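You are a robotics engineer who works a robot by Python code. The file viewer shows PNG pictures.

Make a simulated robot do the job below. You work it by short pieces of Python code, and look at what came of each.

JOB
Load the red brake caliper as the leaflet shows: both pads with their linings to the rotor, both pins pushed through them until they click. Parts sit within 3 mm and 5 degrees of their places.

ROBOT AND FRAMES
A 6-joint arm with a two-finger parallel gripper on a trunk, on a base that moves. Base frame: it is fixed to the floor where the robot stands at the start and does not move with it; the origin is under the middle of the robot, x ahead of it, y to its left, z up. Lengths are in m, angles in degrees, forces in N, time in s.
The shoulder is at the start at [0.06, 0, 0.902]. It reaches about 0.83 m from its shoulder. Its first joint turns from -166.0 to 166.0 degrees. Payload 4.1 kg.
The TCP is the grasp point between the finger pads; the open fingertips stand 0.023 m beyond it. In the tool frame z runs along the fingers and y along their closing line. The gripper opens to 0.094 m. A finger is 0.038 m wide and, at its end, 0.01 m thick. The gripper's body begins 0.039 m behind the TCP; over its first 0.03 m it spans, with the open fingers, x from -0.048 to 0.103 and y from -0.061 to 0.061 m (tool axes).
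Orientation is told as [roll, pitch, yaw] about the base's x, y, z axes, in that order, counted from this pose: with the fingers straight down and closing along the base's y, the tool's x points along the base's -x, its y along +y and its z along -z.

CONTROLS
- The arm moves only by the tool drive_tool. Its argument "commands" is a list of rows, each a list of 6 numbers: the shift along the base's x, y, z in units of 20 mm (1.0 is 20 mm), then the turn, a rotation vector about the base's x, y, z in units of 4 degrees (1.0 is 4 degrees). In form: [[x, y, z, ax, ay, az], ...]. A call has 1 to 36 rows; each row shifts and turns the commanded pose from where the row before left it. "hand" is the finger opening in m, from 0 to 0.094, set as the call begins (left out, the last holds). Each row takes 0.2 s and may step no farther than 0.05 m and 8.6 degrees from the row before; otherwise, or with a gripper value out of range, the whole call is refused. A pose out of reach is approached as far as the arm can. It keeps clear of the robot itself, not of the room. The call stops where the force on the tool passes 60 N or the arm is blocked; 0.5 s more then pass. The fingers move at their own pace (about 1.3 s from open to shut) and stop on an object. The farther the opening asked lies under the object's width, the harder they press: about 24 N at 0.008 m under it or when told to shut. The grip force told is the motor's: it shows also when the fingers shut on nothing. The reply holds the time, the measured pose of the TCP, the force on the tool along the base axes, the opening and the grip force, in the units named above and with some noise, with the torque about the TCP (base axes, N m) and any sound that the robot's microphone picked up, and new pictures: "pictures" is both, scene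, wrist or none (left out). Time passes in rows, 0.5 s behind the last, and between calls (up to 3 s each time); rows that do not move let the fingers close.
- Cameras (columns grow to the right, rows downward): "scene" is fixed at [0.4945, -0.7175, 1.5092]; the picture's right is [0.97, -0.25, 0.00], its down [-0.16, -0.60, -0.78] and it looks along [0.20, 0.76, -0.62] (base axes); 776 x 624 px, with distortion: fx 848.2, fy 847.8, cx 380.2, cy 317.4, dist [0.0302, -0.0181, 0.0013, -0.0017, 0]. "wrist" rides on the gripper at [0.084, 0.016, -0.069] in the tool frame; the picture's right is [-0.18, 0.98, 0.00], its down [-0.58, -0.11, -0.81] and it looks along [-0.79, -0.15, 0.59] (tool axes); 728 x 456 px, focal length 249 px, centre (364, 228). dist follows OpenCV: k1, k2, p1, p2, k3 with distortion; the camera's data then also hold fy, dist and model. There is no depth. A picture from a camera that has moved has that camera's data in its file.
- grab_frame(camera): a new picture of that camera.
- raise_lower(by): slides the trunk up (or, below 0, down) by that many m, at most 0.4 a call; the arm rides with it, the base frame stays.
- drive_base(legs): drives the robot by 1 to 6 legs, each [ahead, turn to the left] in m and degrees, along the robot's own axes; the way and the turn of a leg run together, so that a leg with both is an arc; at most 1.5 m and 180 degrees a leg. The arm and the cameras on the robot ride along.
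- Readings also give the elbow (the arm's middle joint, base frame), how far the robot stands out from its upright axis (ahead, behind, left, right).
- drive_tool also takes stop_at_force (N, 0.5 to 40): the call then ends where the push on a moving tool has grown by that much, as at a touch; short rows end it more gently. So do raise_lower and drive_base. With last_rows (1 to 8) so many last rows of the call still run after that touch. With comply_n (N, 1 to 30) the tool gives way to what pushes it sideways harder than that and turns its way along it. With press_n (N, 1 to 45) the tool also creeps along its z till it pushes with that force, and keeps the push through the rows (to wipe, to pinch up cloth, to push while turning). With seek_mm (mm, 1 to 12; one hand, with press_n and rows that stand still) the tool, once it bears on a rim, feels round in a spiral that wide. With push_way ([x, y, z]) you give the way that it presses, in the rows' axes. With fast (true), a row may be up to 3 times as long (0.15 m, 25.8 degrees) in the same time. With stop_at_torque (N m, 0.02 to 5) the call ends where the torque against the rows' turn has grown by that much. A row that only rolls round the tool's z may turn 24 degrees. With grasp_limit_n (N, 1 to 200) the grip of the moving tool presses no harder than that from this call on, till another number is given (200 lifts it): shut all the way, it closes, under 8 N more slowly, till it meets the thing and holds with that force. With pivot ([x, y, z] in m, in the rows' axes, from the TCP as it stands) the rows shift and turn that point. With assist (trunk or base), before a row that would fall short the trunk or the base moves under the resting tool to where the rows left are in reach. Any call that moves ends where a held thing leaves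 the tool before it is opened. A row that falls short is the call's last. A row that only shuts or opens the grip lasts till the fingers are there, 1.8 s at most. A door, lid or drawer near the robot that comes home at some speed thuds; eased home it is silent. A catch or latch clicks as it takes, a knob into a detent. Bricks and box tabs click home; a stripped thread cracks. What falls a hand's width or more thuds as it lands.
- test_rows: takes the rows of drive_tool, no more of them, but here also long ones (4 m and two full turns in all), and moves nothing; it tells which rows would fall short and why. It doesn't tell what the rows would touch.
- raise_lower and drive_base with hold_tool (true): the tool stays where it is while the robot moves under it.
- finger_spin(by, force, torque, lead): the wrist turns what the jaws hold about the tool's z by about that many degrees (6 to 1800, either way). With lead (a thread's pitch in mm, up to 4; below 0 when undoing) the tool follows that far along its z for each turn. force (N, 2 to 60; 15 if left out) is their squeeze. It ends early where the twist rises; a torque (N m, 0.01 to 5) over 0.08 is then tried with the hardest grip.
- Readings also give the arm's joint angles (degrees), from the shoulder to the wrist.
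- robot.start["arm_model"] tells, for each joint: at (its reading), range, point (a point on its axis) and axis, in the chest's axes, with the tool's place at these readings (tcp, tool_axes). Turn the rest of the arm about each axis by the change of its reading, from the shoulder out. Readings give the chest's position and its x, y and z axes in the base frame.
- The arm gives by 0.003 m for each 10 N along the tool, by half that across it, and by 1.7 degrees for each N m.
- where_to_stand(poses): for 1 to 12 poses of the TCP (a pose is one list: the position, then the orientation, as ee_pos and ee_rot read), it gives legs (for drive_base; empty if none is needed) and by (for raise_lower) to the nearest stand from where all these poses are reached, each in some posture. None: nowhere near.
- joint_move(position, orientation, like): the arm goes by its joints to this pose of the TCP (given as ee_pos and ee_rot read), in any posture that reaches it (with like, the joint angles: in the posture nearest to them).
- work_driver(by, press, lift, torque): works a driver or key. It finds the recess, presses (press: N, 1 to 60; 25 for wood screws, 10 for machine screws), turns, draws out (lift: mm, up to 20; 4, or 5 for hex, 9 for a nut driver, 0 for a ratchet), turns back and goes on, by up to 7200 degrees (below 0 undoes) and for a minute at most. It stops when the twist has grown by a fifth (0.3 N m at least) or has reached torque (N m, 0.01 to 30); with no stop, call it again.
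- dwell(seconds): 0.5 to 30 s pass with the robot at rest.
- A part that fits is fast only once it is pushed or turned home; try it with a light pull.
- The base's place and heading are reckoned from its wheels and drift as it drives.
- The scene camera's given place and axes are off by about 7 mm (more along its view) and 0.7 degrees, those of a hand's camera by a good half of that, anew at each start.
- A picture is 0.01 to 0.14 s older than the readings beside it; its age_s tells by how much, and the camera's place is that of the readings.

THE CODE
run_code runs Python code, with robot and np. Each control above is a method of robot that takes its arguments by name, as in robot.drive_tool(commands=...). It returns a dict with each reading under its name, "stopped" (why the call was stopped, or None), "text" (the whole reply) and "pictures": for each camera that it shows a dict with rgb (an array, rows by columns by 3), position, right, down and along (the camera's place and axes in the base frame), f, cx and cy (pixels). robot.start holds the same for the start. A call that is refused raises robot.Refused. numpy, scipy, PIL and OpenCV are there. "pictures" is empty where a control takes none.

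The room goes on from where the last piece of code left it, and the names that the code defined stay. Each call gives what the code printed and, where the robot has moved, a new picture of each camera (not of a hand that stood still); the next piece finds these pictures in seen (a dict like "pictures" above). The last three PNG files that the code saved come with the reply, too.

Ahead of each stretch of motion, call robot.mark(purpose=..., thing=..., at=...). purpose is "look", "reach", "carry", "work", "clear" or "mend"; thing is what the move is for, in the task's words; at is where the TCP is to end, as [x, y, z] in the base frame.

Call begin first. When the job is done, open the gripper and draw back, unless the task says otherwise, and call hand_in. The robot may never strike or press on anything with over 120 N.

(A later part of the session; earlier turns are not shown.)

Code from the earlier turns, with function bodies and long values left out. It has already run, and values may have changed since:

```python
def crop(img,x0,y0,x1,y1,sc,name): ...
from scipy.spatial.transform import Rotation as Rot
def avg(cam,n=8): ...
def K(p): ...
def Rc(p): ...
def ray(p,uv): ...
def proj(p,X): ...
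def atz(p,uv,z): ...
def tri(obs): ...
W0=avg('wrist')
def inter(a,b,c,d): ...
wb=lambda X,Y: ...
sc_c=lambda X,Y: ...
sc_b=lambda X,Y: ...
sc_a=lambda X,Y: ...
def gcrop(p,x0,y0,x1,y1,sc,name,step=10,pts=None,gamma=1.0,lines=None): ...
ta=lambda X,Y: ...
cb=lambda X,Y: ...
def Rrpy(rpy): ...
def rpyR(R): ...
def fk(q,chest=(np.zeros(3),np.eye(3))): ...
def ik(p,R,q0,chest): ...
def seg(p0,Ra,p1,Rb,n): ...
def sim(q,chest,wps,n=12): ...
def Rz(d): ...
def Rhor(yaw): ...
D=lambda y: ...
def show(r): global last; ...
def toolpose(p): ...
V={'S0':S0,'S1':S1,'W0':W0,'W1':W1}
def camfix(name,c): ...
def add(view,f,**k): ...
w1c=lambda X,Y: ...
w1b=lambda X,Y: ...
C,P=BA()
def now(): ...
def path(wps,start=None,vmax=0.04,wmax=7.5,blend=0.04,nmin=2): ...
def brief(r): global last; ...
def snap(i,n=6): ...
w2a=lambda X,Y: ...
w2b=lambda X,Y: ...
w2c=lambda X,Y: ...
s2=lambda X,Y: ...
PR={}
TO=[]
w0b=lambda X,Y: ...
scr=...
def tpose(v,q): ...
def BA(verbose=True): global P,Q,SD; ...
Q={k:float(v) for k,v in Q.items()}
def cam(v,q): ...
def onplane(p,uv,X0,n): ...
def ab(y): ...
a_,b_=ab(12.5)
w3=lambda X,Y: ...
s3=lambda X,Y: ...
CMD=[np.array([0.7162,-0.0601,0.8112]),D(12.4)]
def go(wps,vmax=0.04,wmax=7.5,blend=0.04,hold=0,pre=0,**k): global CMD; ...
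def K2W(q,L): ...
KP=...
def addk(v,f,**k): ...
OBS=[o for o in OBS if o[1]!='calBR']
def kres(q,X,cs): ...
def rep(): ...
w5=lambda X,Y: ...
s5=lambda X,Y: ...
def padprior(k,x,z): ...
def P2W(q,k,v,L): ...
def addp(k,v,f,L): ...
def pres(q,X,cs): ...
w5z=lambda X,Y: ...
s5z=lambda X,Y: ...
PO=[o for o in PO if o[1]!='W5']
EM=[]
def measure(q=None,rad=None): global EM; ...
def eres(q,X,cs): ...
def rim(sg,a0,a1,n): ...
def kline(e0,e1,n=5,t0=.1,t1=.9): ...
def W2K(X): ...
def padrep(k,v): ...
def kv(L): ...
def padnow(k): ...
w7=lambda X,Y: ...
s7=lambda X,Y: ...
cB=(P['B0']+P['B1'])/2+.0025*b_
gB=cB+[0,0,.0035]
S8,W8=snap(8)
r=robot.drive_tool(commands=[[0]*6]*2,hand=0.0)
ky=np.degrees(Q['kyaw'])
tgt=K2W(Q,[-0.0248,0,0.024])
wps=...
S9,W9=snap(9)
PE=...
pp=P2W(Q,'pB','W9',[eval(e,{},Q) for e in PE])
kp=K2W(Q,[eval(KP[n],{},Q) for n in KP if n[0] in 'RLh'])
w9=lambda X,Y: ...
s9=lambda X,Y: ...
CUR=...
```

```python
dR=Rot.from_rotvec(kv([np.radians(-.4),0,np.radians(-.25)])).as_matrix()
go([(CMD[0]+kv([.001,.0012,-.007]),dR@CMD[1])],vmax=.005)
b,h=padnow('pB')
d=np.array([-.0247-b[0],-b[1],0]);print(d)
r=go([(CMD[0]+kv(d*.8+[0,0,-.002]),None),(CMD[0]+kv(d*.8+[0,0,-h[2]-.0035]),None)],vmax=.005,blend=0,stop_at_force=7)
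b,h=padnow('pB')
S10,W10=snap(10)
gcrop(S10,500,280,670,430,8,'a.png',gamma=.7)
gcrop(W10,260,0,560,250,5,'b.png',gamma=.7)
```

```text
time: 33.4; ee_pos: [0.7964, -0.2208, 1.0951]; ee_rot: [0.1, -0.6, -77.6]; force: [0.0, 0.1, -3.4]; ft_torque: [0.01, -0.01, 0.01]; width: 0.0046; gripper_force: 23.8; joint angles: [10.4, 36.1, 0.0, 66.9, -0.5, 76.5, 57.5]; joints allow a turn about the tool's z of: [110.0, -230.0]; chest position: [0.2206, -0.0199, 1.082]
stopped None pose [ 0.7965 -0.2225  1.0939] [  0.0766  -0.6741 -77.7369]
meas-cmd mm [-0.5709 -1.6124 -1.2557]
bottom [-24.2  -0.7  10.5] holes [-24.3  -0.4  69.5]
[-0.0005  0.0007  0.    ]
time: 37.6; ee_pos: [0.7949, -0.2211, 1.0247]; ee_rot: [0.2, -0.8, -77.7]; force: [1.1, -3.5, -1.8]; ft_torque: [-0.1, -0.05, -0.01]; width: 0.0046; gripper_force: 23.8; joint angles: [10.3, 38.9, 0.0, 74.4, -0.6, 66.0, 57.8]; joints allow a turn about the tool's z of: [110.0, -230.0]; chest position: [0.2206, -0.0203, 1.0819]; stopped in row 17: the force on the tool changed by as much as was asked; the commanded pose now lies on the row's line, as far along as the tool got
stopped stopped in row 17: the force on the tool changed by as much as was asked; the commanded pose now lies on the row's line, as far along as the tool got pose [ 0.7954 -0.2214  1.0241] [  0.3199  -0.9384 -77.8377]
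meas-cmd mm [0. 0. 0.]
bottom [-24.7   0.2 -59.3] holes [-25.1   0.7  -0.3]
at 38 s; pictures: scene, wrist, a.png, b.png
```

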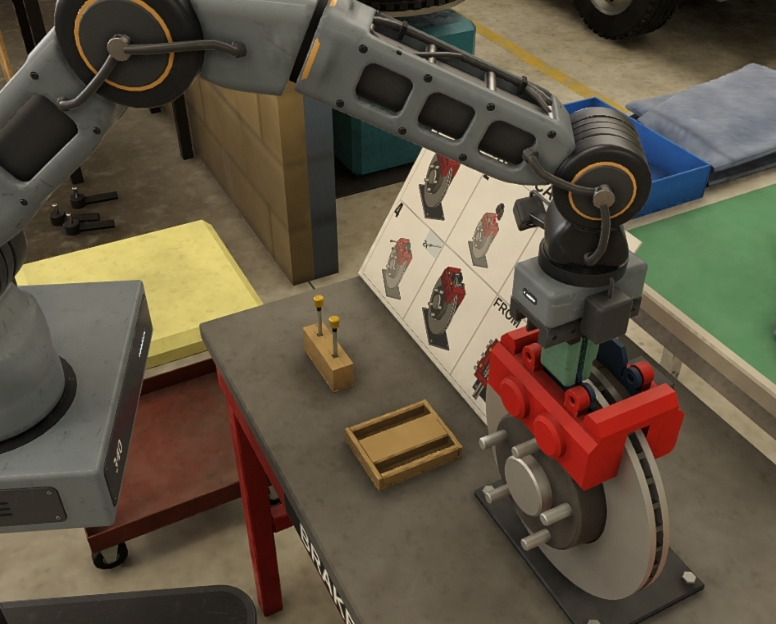

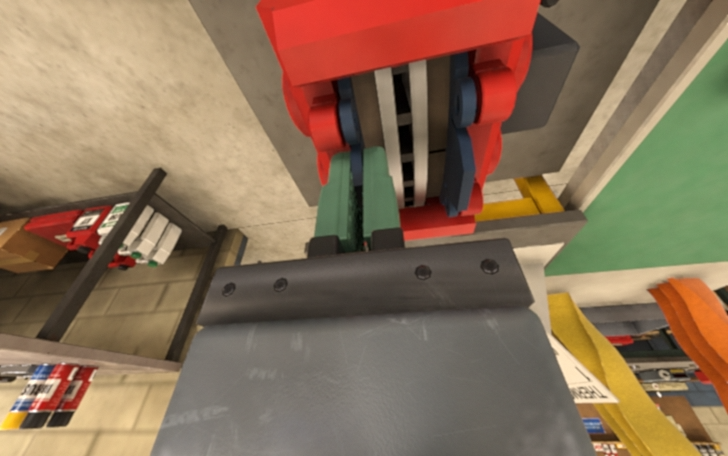

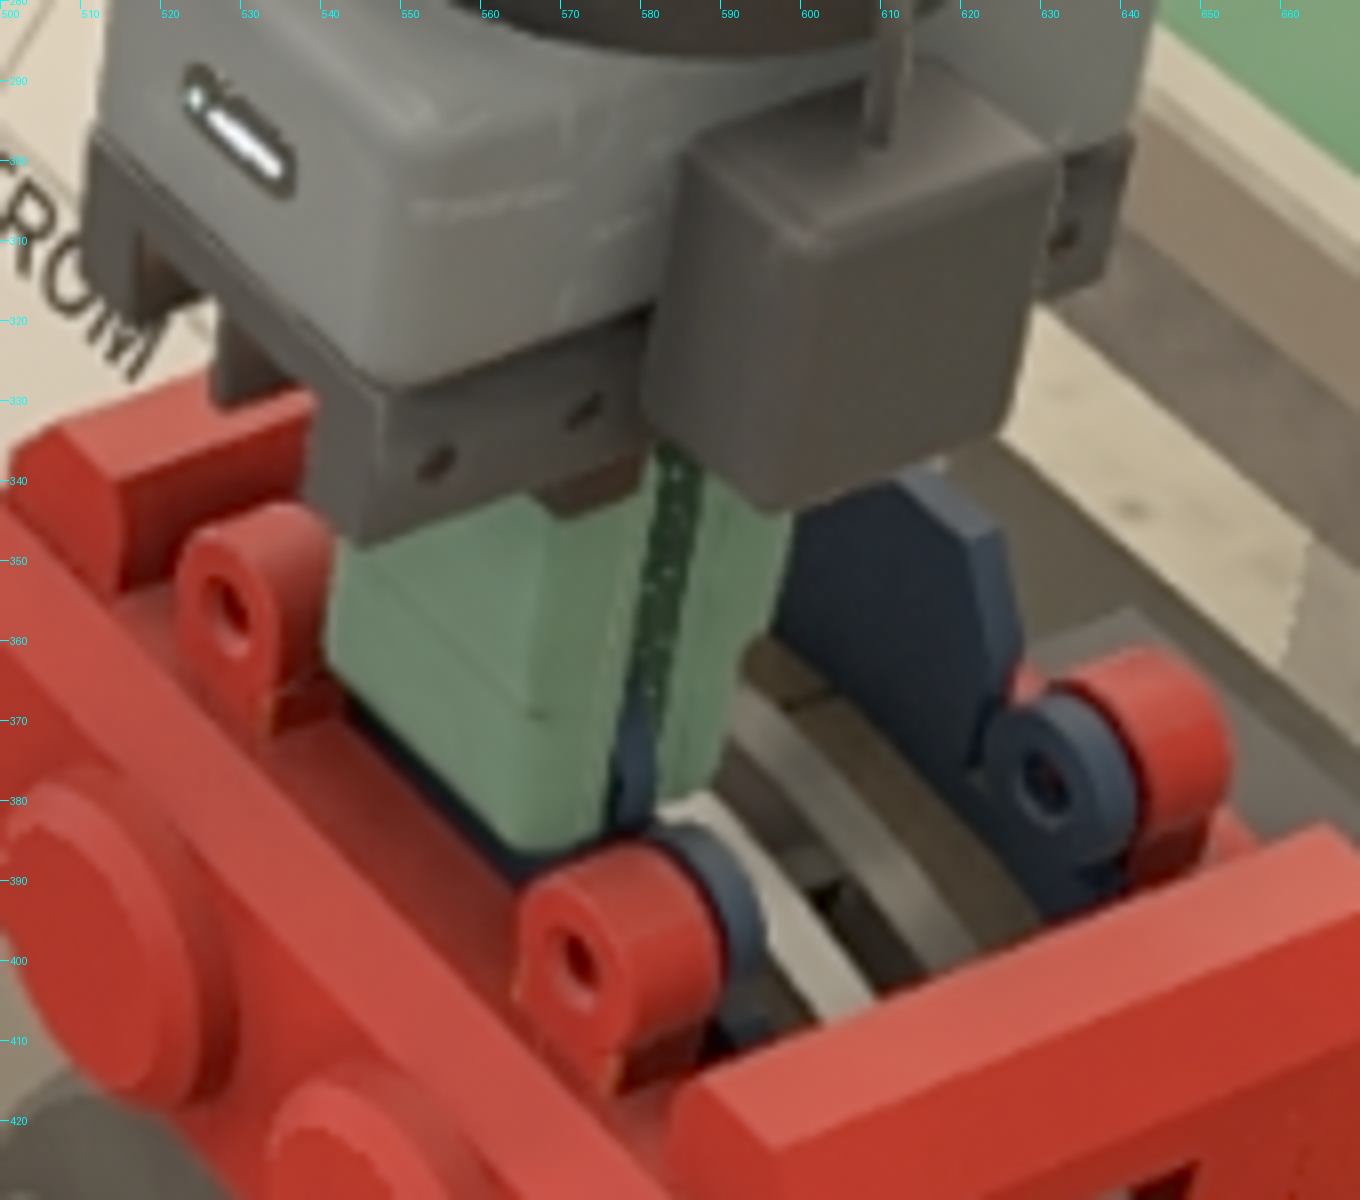

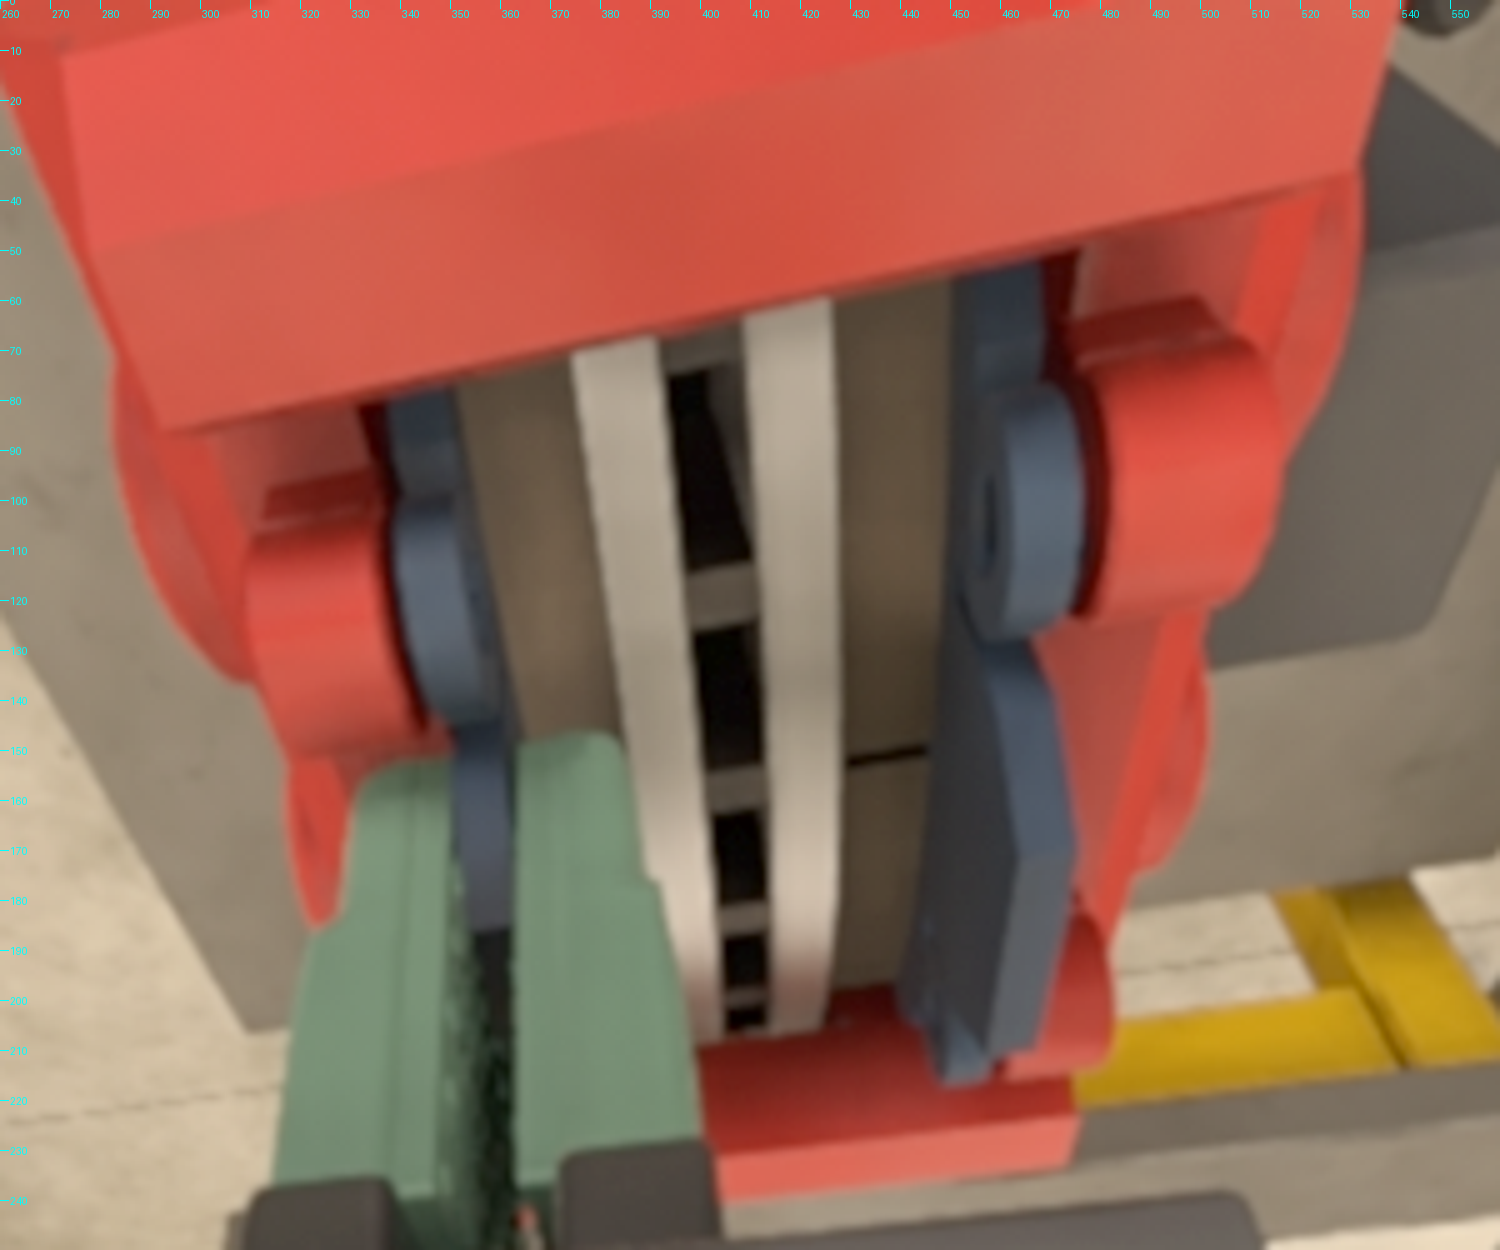

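```python
gcrop(S10,295,285,365,395,12,'a.png',gamma=.8)
gcrop(W8,520,0,728,190,7,'b.png',gamma=.8)
gcrop(W0,590,170,728,260,10,'c.png',gamma=.9)
```

```text
at 38 s; pictures: a.png, b.png, c.png
```

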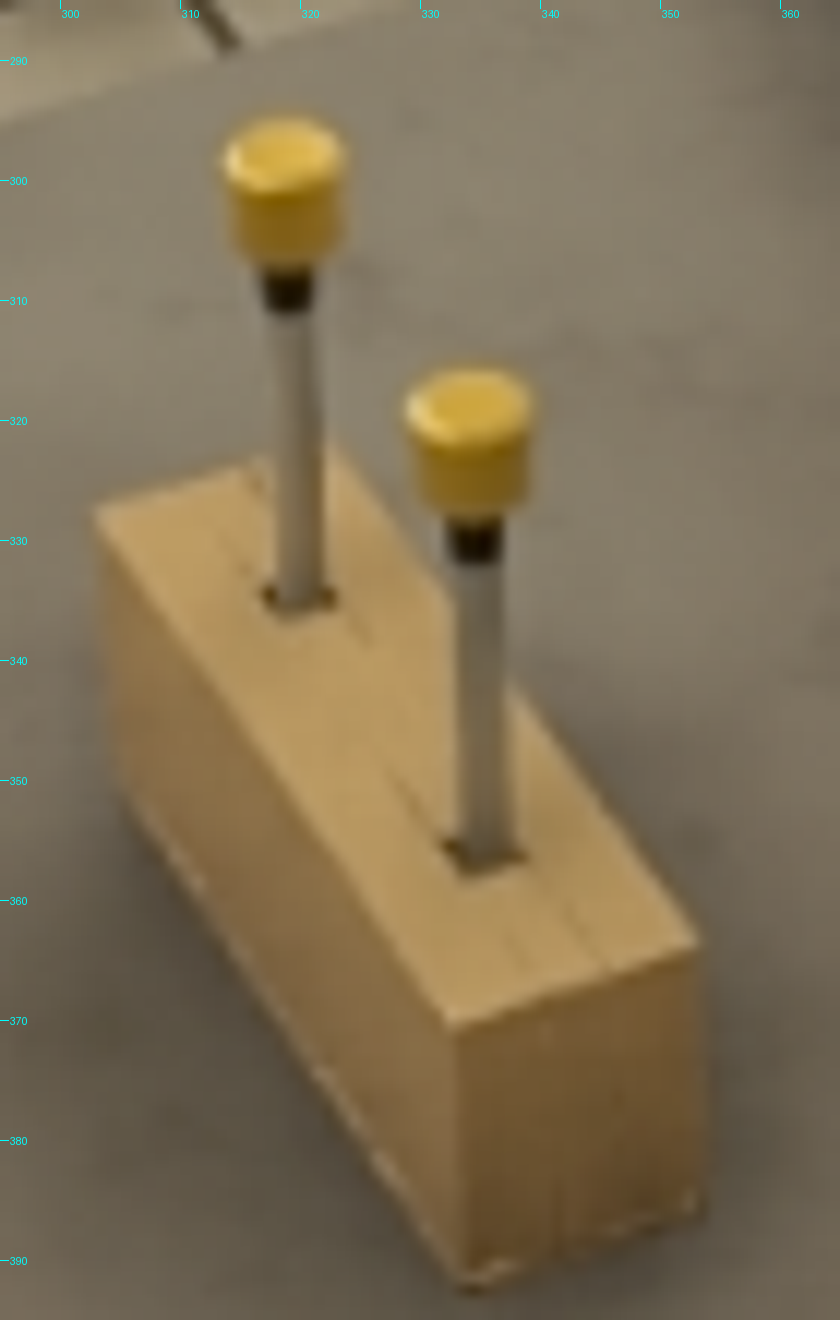

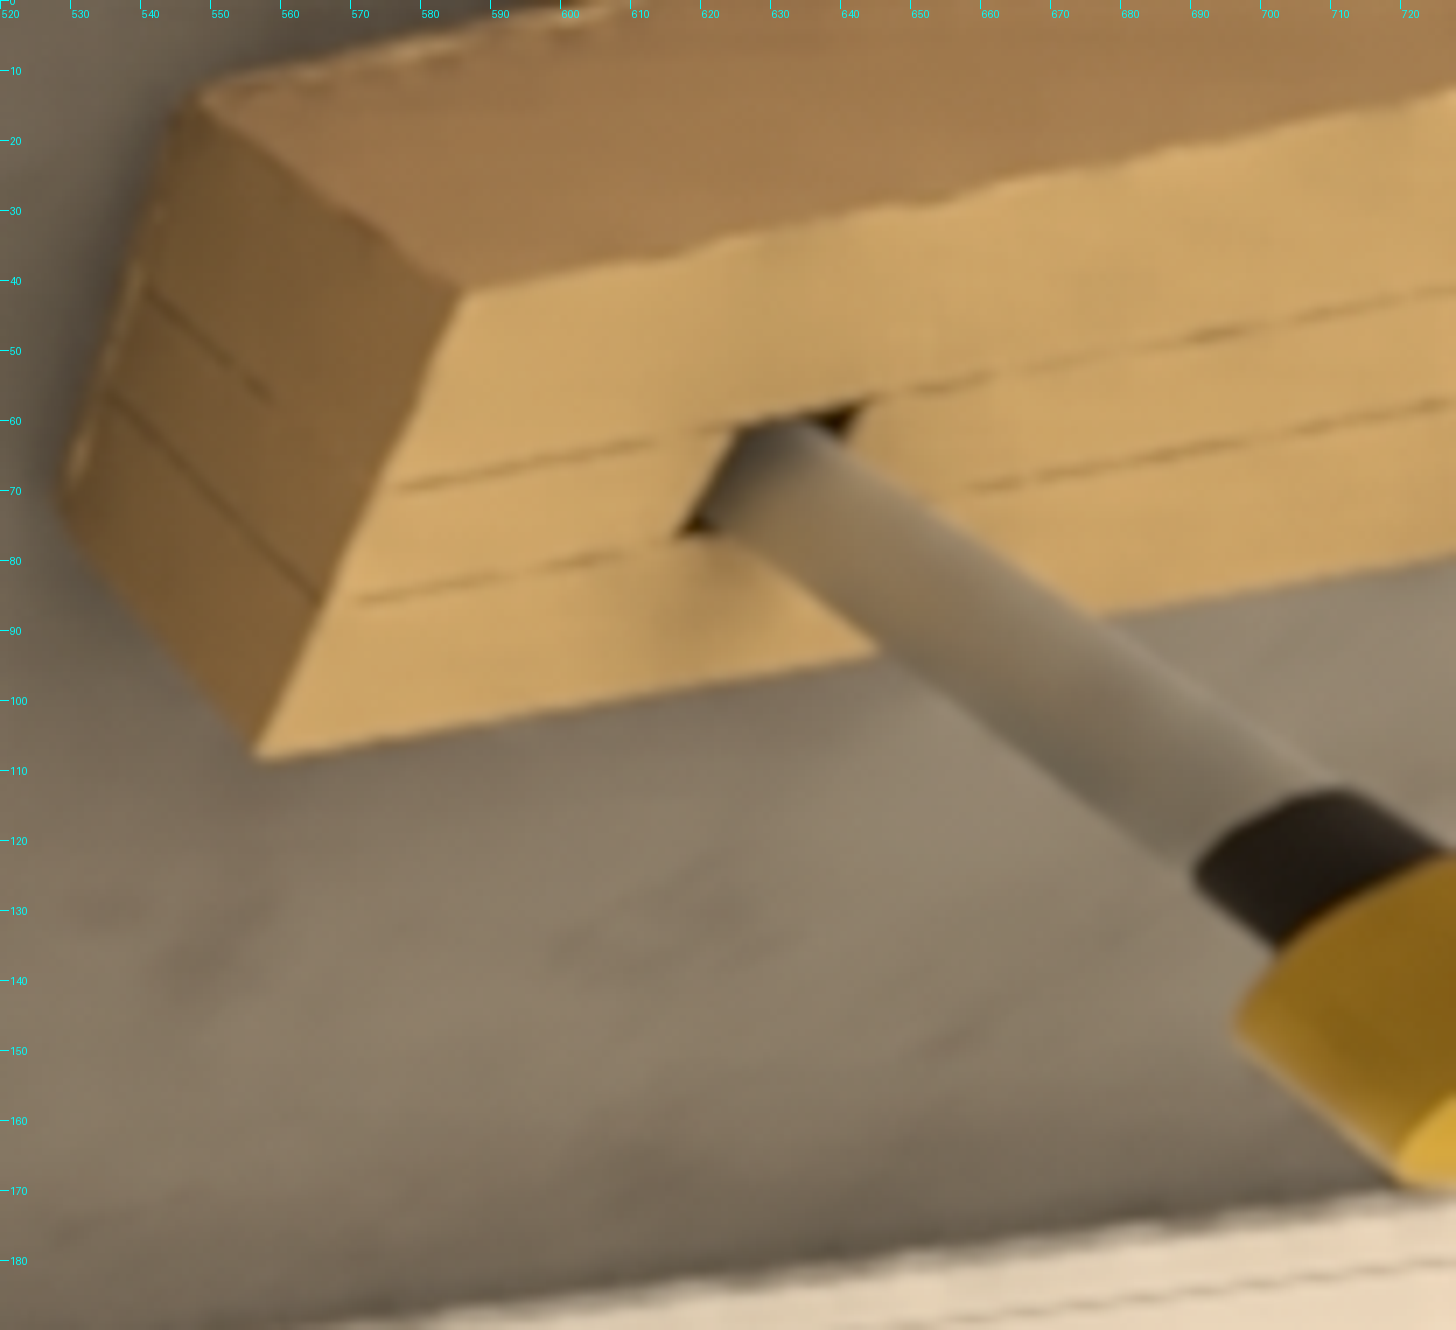

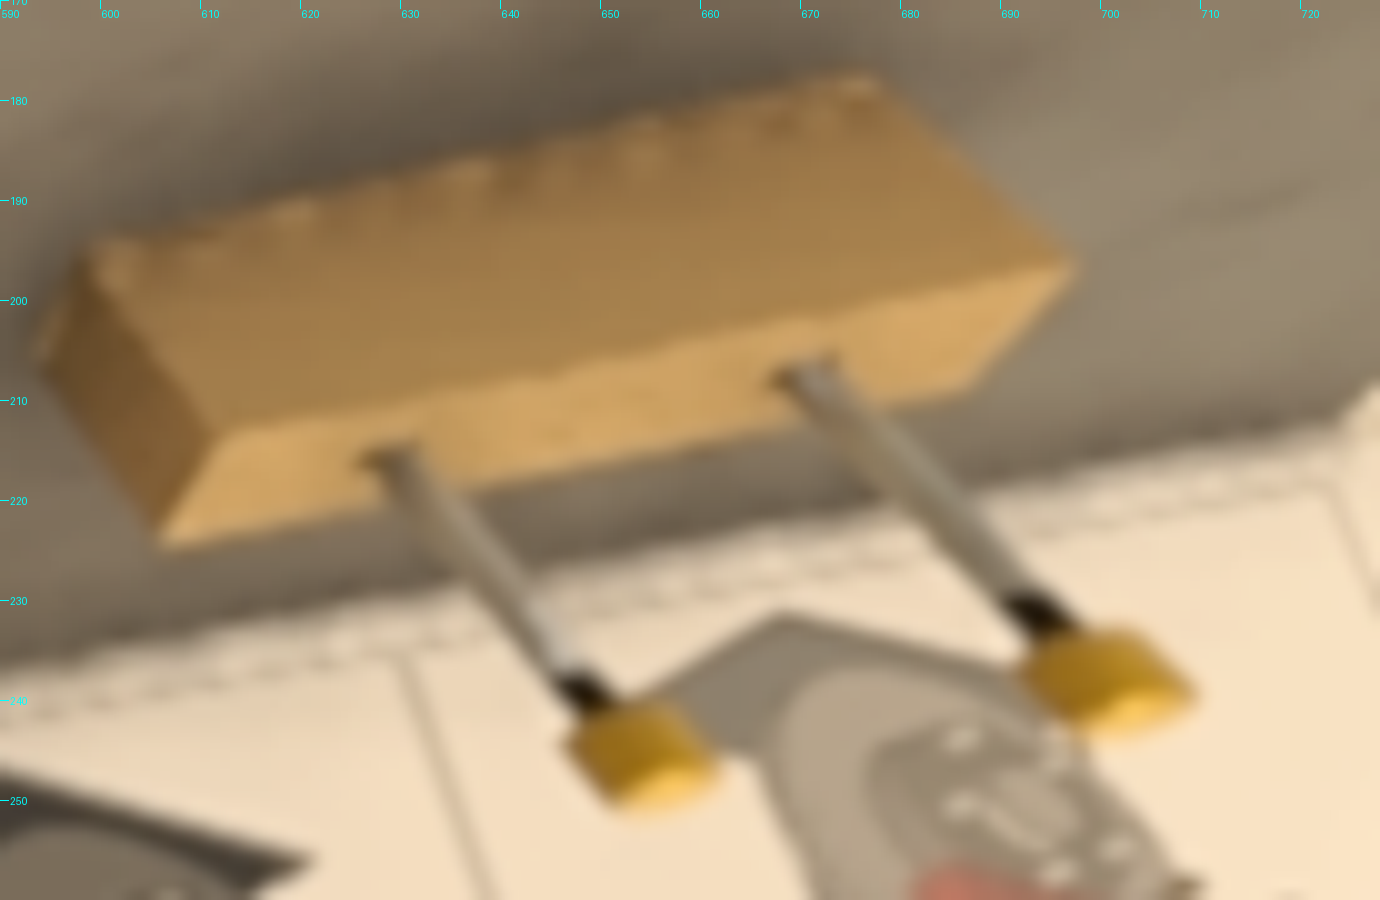

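```python
sp=lambda X,Y:(295+X/12,285+Y/12); w8=lambda X,Y:(520+X/7,Y/7); w0p=lambda X,Y:(590+X/10,170+Y/10)
OBS=[o for o in OBS if not(o[0]=='S0' and o[1] in('hole1','hole2','blk_top_near_right','blk_top_far_right'))]
add('S10',sp,top1=(285,153),top2=(470,406),hole1=(298,597),hole2=(485,851),blk_top_near_right=(455,1032),blk_top_far_right=(705,942))
add('W0',w0p,top1=(1135,705),top2=(665,782))
add('W8',w8,hole2=(773,468),blk_top_near_right=(466,291),blk_top_far_right=(252,763))
addk('W10',w7,Lni=(163,430),Lfi=(1360,168),Rfi=(1080,1113),Rfo=(1070,1164))
BA(False)
for n in ['top1','top2','hole1','hole2','head1','head2','blk_top_near_right','blk_top_far_right','blk_bot_near_right']: print(n,P[n])
print({k:round(float(Q[k])*1000,1) for k in Q if k[0] in 'kUV'})
ky=np.degrees(Q['kyaw'])
ch=(np.array(last['chest position']),np.array(last['chest axes']).T);q=np.array(last['joint angles']);print(fk(q,ch)[0])
for yw in (-77.6,):
    sim(q,ch,[('pin',[.654,.131,.833],D(yw)),('pinup',[.654,.131,.90],D(yw)),('pre',K2W(Q,[-.165,.0324,.009]),Rhor(ky)),('in',K2W(Q,[-.066,.0324,.009]),Rhor(ky)),
    ('pin',[.642,.18,.833],D(yw)),('pinup',[.642,.18,.90],D(yw)),('pre',K2W(Q,[-.165,-.0324,.009]),Rhor(ky)),('in',K2W(Q,[-.066,-.0324,.009]),Rhor(ky))],n=18)
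```

```text
top1 [0.6465 0.1743 0.819 ]
top2 [0.6567 0.1244 0.8195]
hole1 [0.6436 0.1686 0.761 ]
hole2 [0.6545 0.1204 0.7605]
head1 [0.6457 0.1716 0.8163]
head2 [0.6562 0.1235 0.8157]
blk_top_near_right [0.6459 0.0942 0.758 ]
blk_top_far_right [0.6753 0.0993 0.7598]
blk_bot_near_right [0.6469 0.0968 0.7168]
{'kx': 820.1, 'ky': -216.9, 'kz': 1000.0, 'kyaw': 215.6, 'U1': 55.0, 'U2': 47.0, 'U3': 41.8, 'Uo': 41.2, 'Ui': 28.5, 'Us': 13.0, 'V0': 53.7, 'V1': 65.7, 'Vh': 32.4, 'Ur': 11.4}
[ 0.7955 -0.2217  1.0249]
pin [-33.  40. 114.  -0.  26. 101.] step 5 margin 32 err 0.0
pinup [-33.  30. 116.  -0.  34. 101.] step 1 margin 31 err 0.0
pre [ 39.  31. 136. 118.  84.  11.] step 18 margin 6 err 0.0
in [ 25.  36. 124. 131.  77.  15.] step 1 margin 12 err 0.0
pin [-40.  41. 112.  -0.  27. 108.] step 26 margin 13 err 0.0
pinup [-40.  31. 113.  -0.  36. 108.] step 1 margin 34 err 0.0
pre [ 44.  36. 124. 113.  82.  18.] step 21 margin 7 err 0.0
in [ 31.  41. 113. 124.  75.  21.] step 1 margin 23 err 0.0
at 38 s; pictures: none, as the robot has not moved
```

```python
robot.mark(purpose='clear',thing='second brake pad (near slot)',at=(CMD[0]+[0,0,.05]).round(4).tolist())
r=robot.drive_tool(commands=[[0]*6],hand=0.034);brief(r)
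g2=np.array([.656,.123,.8195])+.009*b_+[0,0,.014]
robot.mark(purpose='reach',thing='first pin',at=g2.round(4).tolist())
go([(CMD[0]+[0,0,.06],None),([.72,-.04,1.04],D(-77.6)),(g2+[0,0,.075],D(-77.6)),(g2+[0,0,.025],D(-77.6))],blend=.045,hold=1)
S11,W11=snap(11)
gcrop(W11,260,0,480,200,7,'a.png',gamma=.8,pts=proj(cam('W11',Q),np.array([P[n] for n in ['top1','top2','hole1','hole2']])))
gcrop(S11,290,250,380,390,10,'b.png',gamma=.8)
gcrop(S11,500,300,670,430,8,'c.png',gamma=.7)
```

```text
time: 38.5; ee_pos: [0.7956, -0.2202, 1.0247]; ee_rot: [0.0, -0.3, -77.7]; force: [-1.0, 0.3, 0.3]; mean force: [0.41, -1.1, -0.25]; ft_torque: [0.03, 0.0, -0.02]; width: 0.0337; gripper_force: 0.1; joint angles: [10.3, 39.0, 0.0, 74.2, -0.2, 66.5, 57.7]; joints allow a turn about the tool's z of: [110.0, -230.0]; chest position: [0.2203, -0.02, 1.082]
stopped None pose [ 0.7954 -0.2208  1.0237] [  0.0696  -0.371  -77.7893]
time: 42.3; ee_pos: [0.6568, 0.1342, 0.8596]; ee_rot: [-0.3, 0.2, -77.5]; force: [-0.5, -0.5, -0.2]; ft_torque: [0.02, 0.01, 0.01]; width: 0.0337; gripper_force: 0.1; joint angles: [-33.3, 36.2, 0.0, 114.3, 0.5, 29.7, 100.5]; joints allow a turn about the tool's z of: [70.0, -270.0]; chest position: [0.2202, -0.02, 1.082]
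stopped None pose [0.656  0.1342 0.8579] [ -0.2409   0.2391 -77.5148]
meas-cmd mm [ 1.9312  2.4461 -0.5837]
at 42 s; pictures: scene, wrist, a.png, b.png, c.png
```

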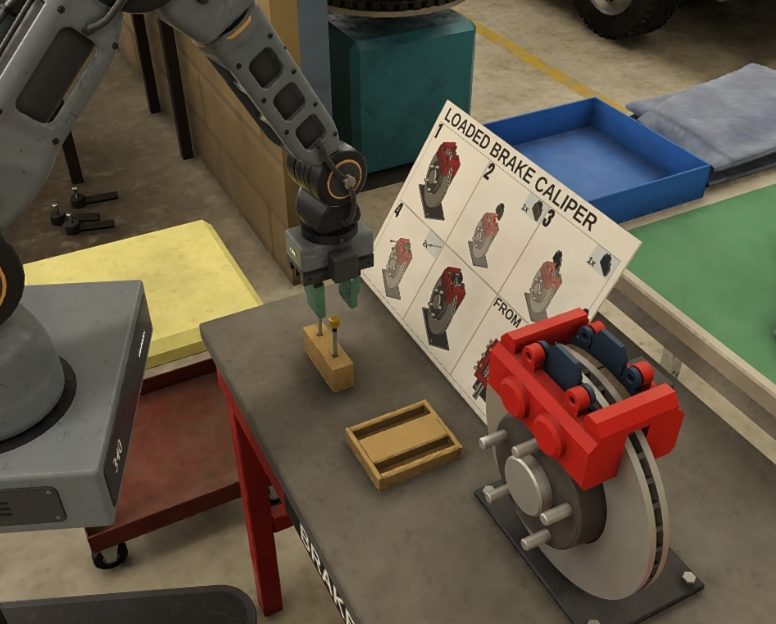

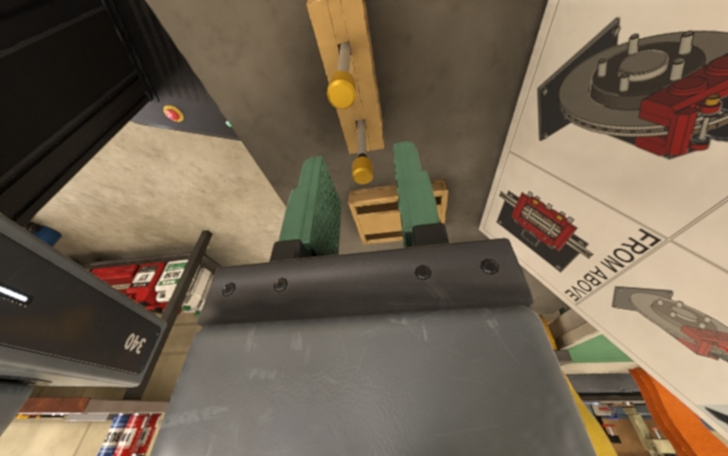

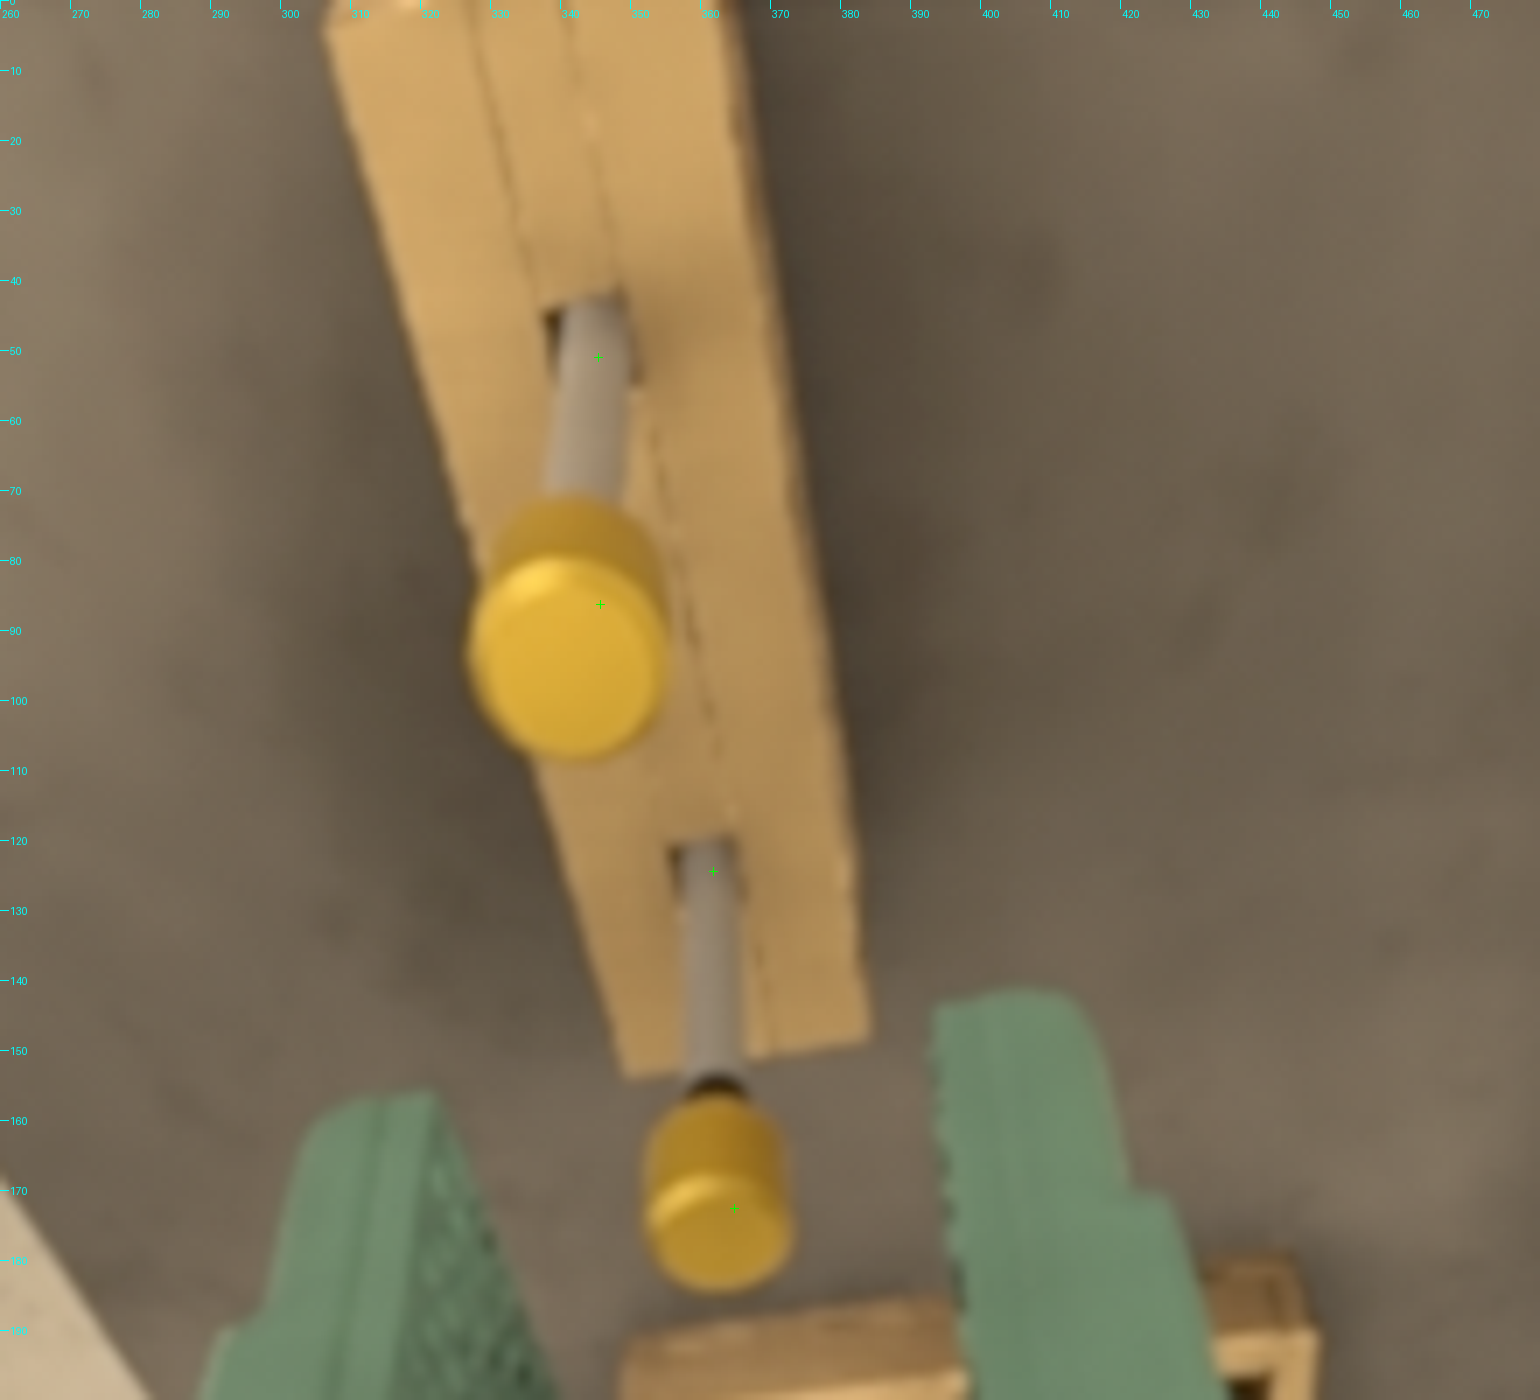

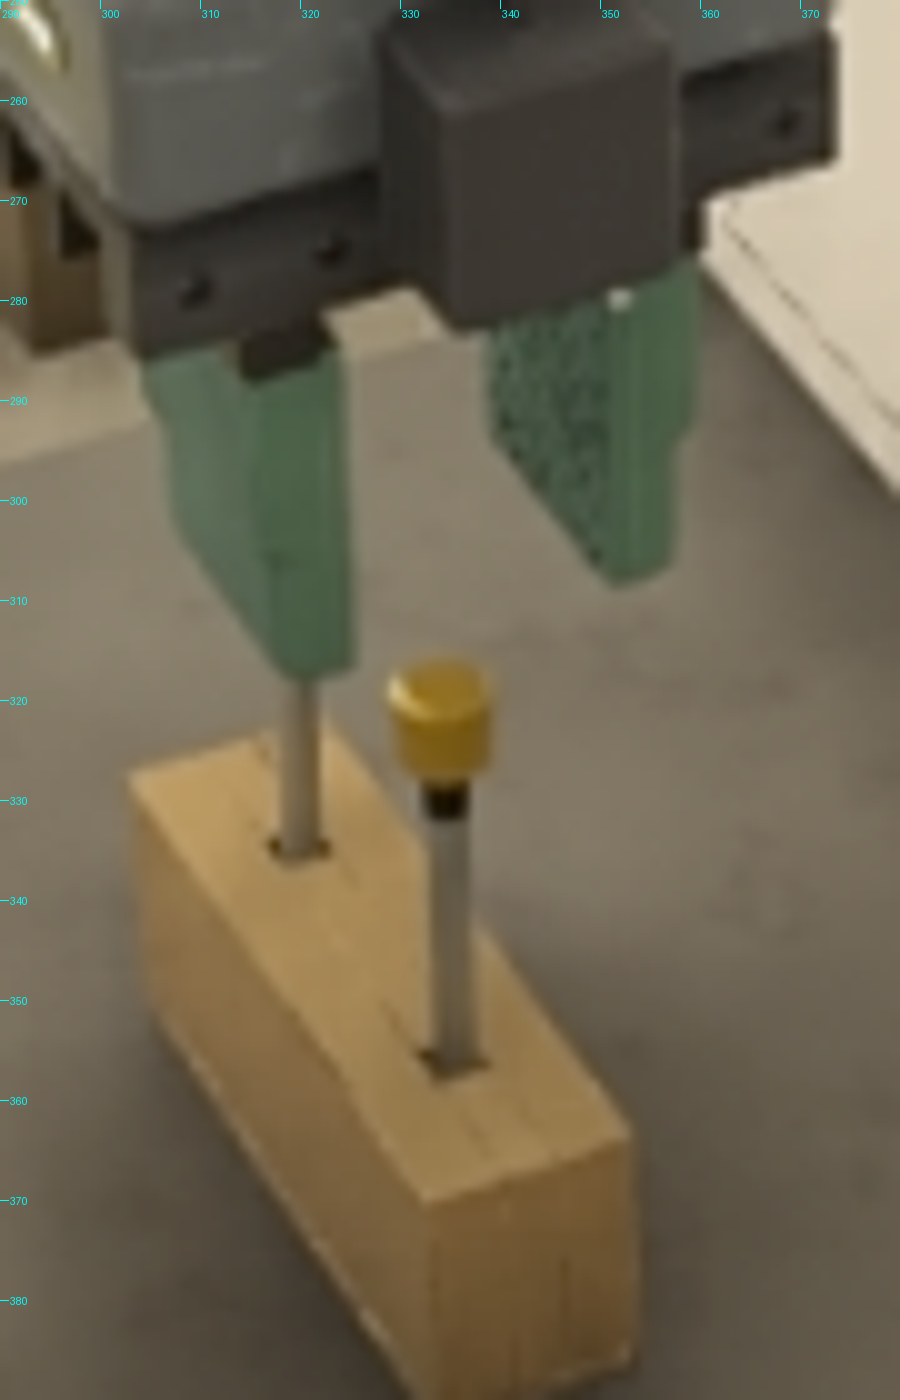

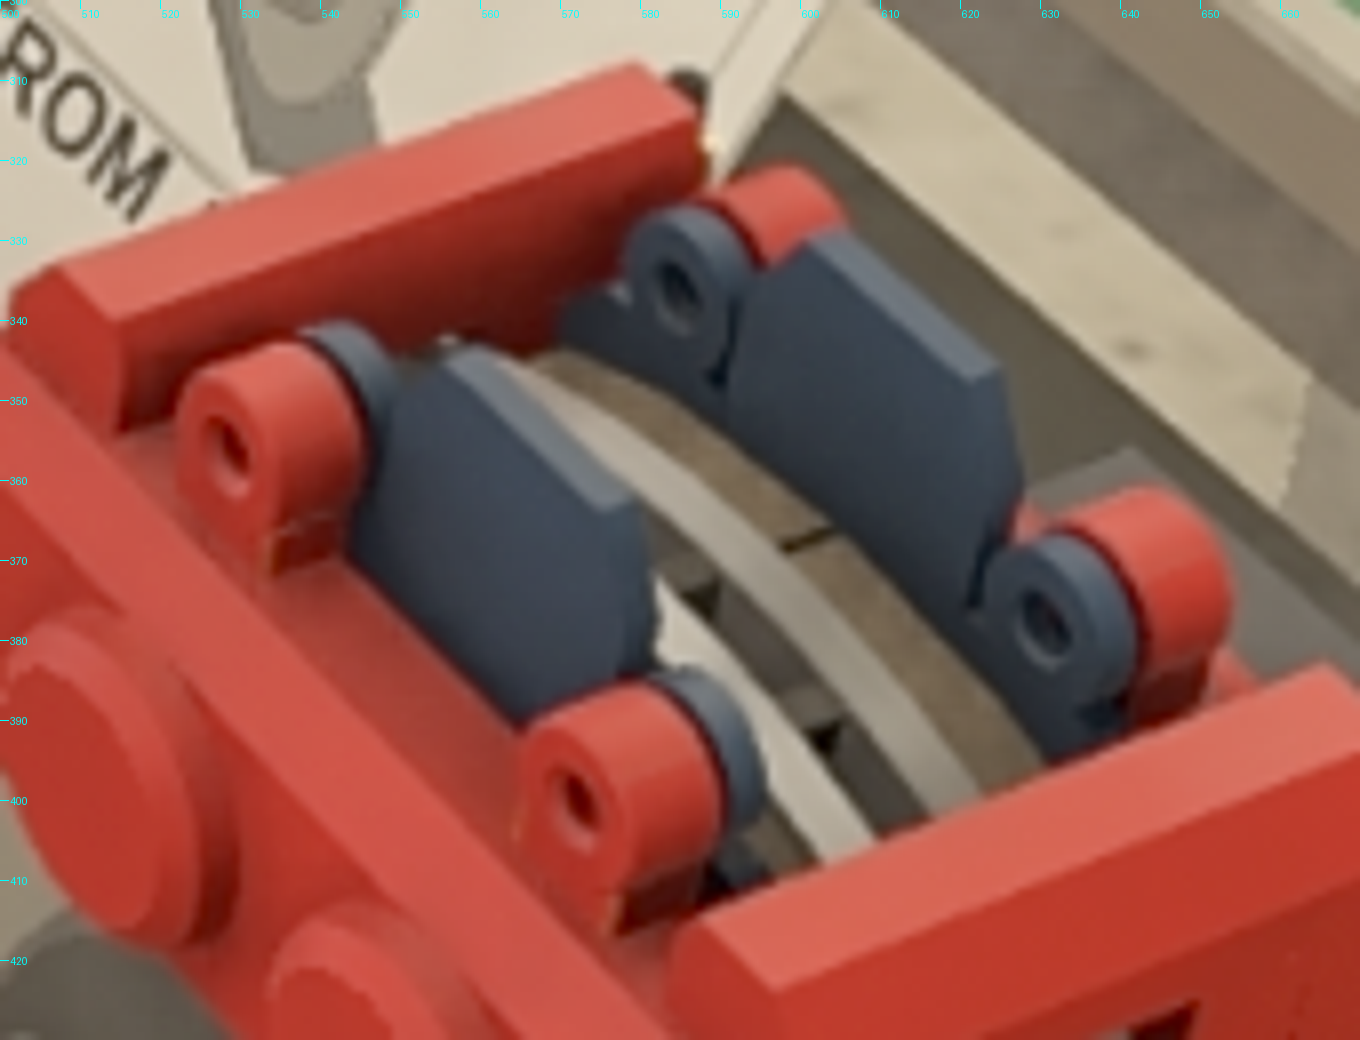

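```python
w11=lambda X,Y:(260+X/7,Y/7); s11=lambda X,Y:(290+X/10,250+Y/10)
OBS=[o for o in OBS if not(o[0]=='W0' and o[1] in('top1','top2'))]
add('W11',w11,top1=(567,663),top2=(719,1237),hole1=(594,349),hole2=(708,871),blk_top_near_right=(626,1080),blk_top_far_right=(874,1040),blk_top_near_left=(322,28))
for sy,uv in [('-sy2',(196,290)),('-sy1',(332,252)),('sy2',(785,122))]: TO.append(('S11','W11',lambda q,sy=sy:[-q['sx'],eval(sy,{},q),q['sz']],s11(*uv),.5))
BA(False)
t,R=tpose('W11',Q)
for n in ['top1','top2','hole1','hole2']: print(n,P[n],R.T@(P[n]-t),[(v,np.round(proj(cam(v,Q),P[n])[0]-uv,1).tolist()) for v,m,uv in OBS if m==n])
print({k:round(float(Q[k])*1000,1) for k in Q if k[0] in 'k' or k[:3]=='W11'})
c=cam('W11',Q)
print('dia',np.linalg.norm(atz(c,w11(466,663),P['top1'][2]-.001)-atz(c,w11(668,663),P['top1'][2]-.001)))
for n,uv,rr in [('head low',(717,1095),.006),('collar low',(717,1072),.003)]:
    print(n,onplane(c,w11(*uv),P['top2']+rr*b_,b_)-P['top2'])
print('shaft',np.linalg.norm(atz(c,w11(683,1040),.795)-atz(c,w11(747,1040),.795)))
```

```text
top1 [0.6447 0.1718 0.8215] [ 0.0389 -0.0031  0.0367] [('S10', [-0.3, 0.0]), ('W11', [0.1, 0.0])]
top2 [0.6557 0.1227 0.8213] [-0.0114 -0.003   0.0367] [('S10', [0.1, -0.0]), ('W11', [-0.1, -0.0])]
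hole1 [0.6434 0.1691 0.7604] [ 0.0363 -0.0047  0.0978] [('W0', [-0.3, -0.1]), ('S10', [0.2, -0.4]), ('W11', [-0.2, -0.0])]
hole2 [0.6542 0.1203 0.7602] [-0.0136 -0.0047  0.0978] [('W0', [-0.6, -0.3]), ('S10', [-0.2, -0.1]), ('W8', [0.1, 0.2]), ('W11', [-0.3, -0.1])]
{'kx': 820.0, 'ky': -216.8, 'kz': 1000.0, 'kyaw': 217.3, 'W11x': 0.4, 'W11y': 0.1, 'W11z': 0.1}
dia 0.013238713728448898
head low [-0.0003  0.0061 -0.0117]
collar low [-0.0003  0.003  -0.019 ]
shaft 0.0061602003383119455
at 42 s; pictures: none, as the robot has not moved
```

```python
up=np.array([0,0,1.])+.022*a_+.025*b_;up/=np.linalg.norm(up)
zt_=-up;xt=b_-zt_*(b_@zt_);xt/=np.linalg.norm(xt);Rg=np.c_[xt,np.cross(zt_,xt),zt_];print(rpyR(Rg))
g2=P['top2']+Rg@[.009,0,-.0127]
CMD=[t.copy(),R.copy()]
robot.mark(purpose='reach',thing='first pin',at=g2.round(4).tolist())
go([(g2,Rg)],vmax=.012,hand=.024,hold=1)
S12,W12=snap(12)
t,R=tpose('W12',Q);print(R.T@(P['top2']-t))
gcrop(W12,300,80,440,240,8,'a.png',gamma=.8,pts=proj(cam('W12',Q),np.array([P[n] for n in ['top1','top2','hole1','hole2']]+[t+R@[-.009,0,.0127]])))
```

```text
[ -1.2607  -1.4314 -77.4685]
time: 43.5; ee_pos: [0.6524, 0.1306, 0.8353]; ee_rot: [-1.5, -1.2, -77.5]; force: [-0.1, 0.2, 0.7]; ft_torque: [0.0, 0.01, 0.0]; width: 0.0239; gripper_force: 0.0; joint angles: [-33.6, 39.9, 0.0, 113.6, -1.8, 28.2, 102.8]; joints allow a turn about the tool's z of: [70.0, -270.0]; chest position: [0.2203, -0.02, 1.082]
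stopped None pose [0.6519 0.1294 0.8351] [ -1.5055  -1.1967 -77.608 ]
meas-cmd mm [-2.0375 -2.3731  1.3059]
[-0.0071  0.0026  0.0139]
at 44 s; pictures: scene, wrist, a.png
```

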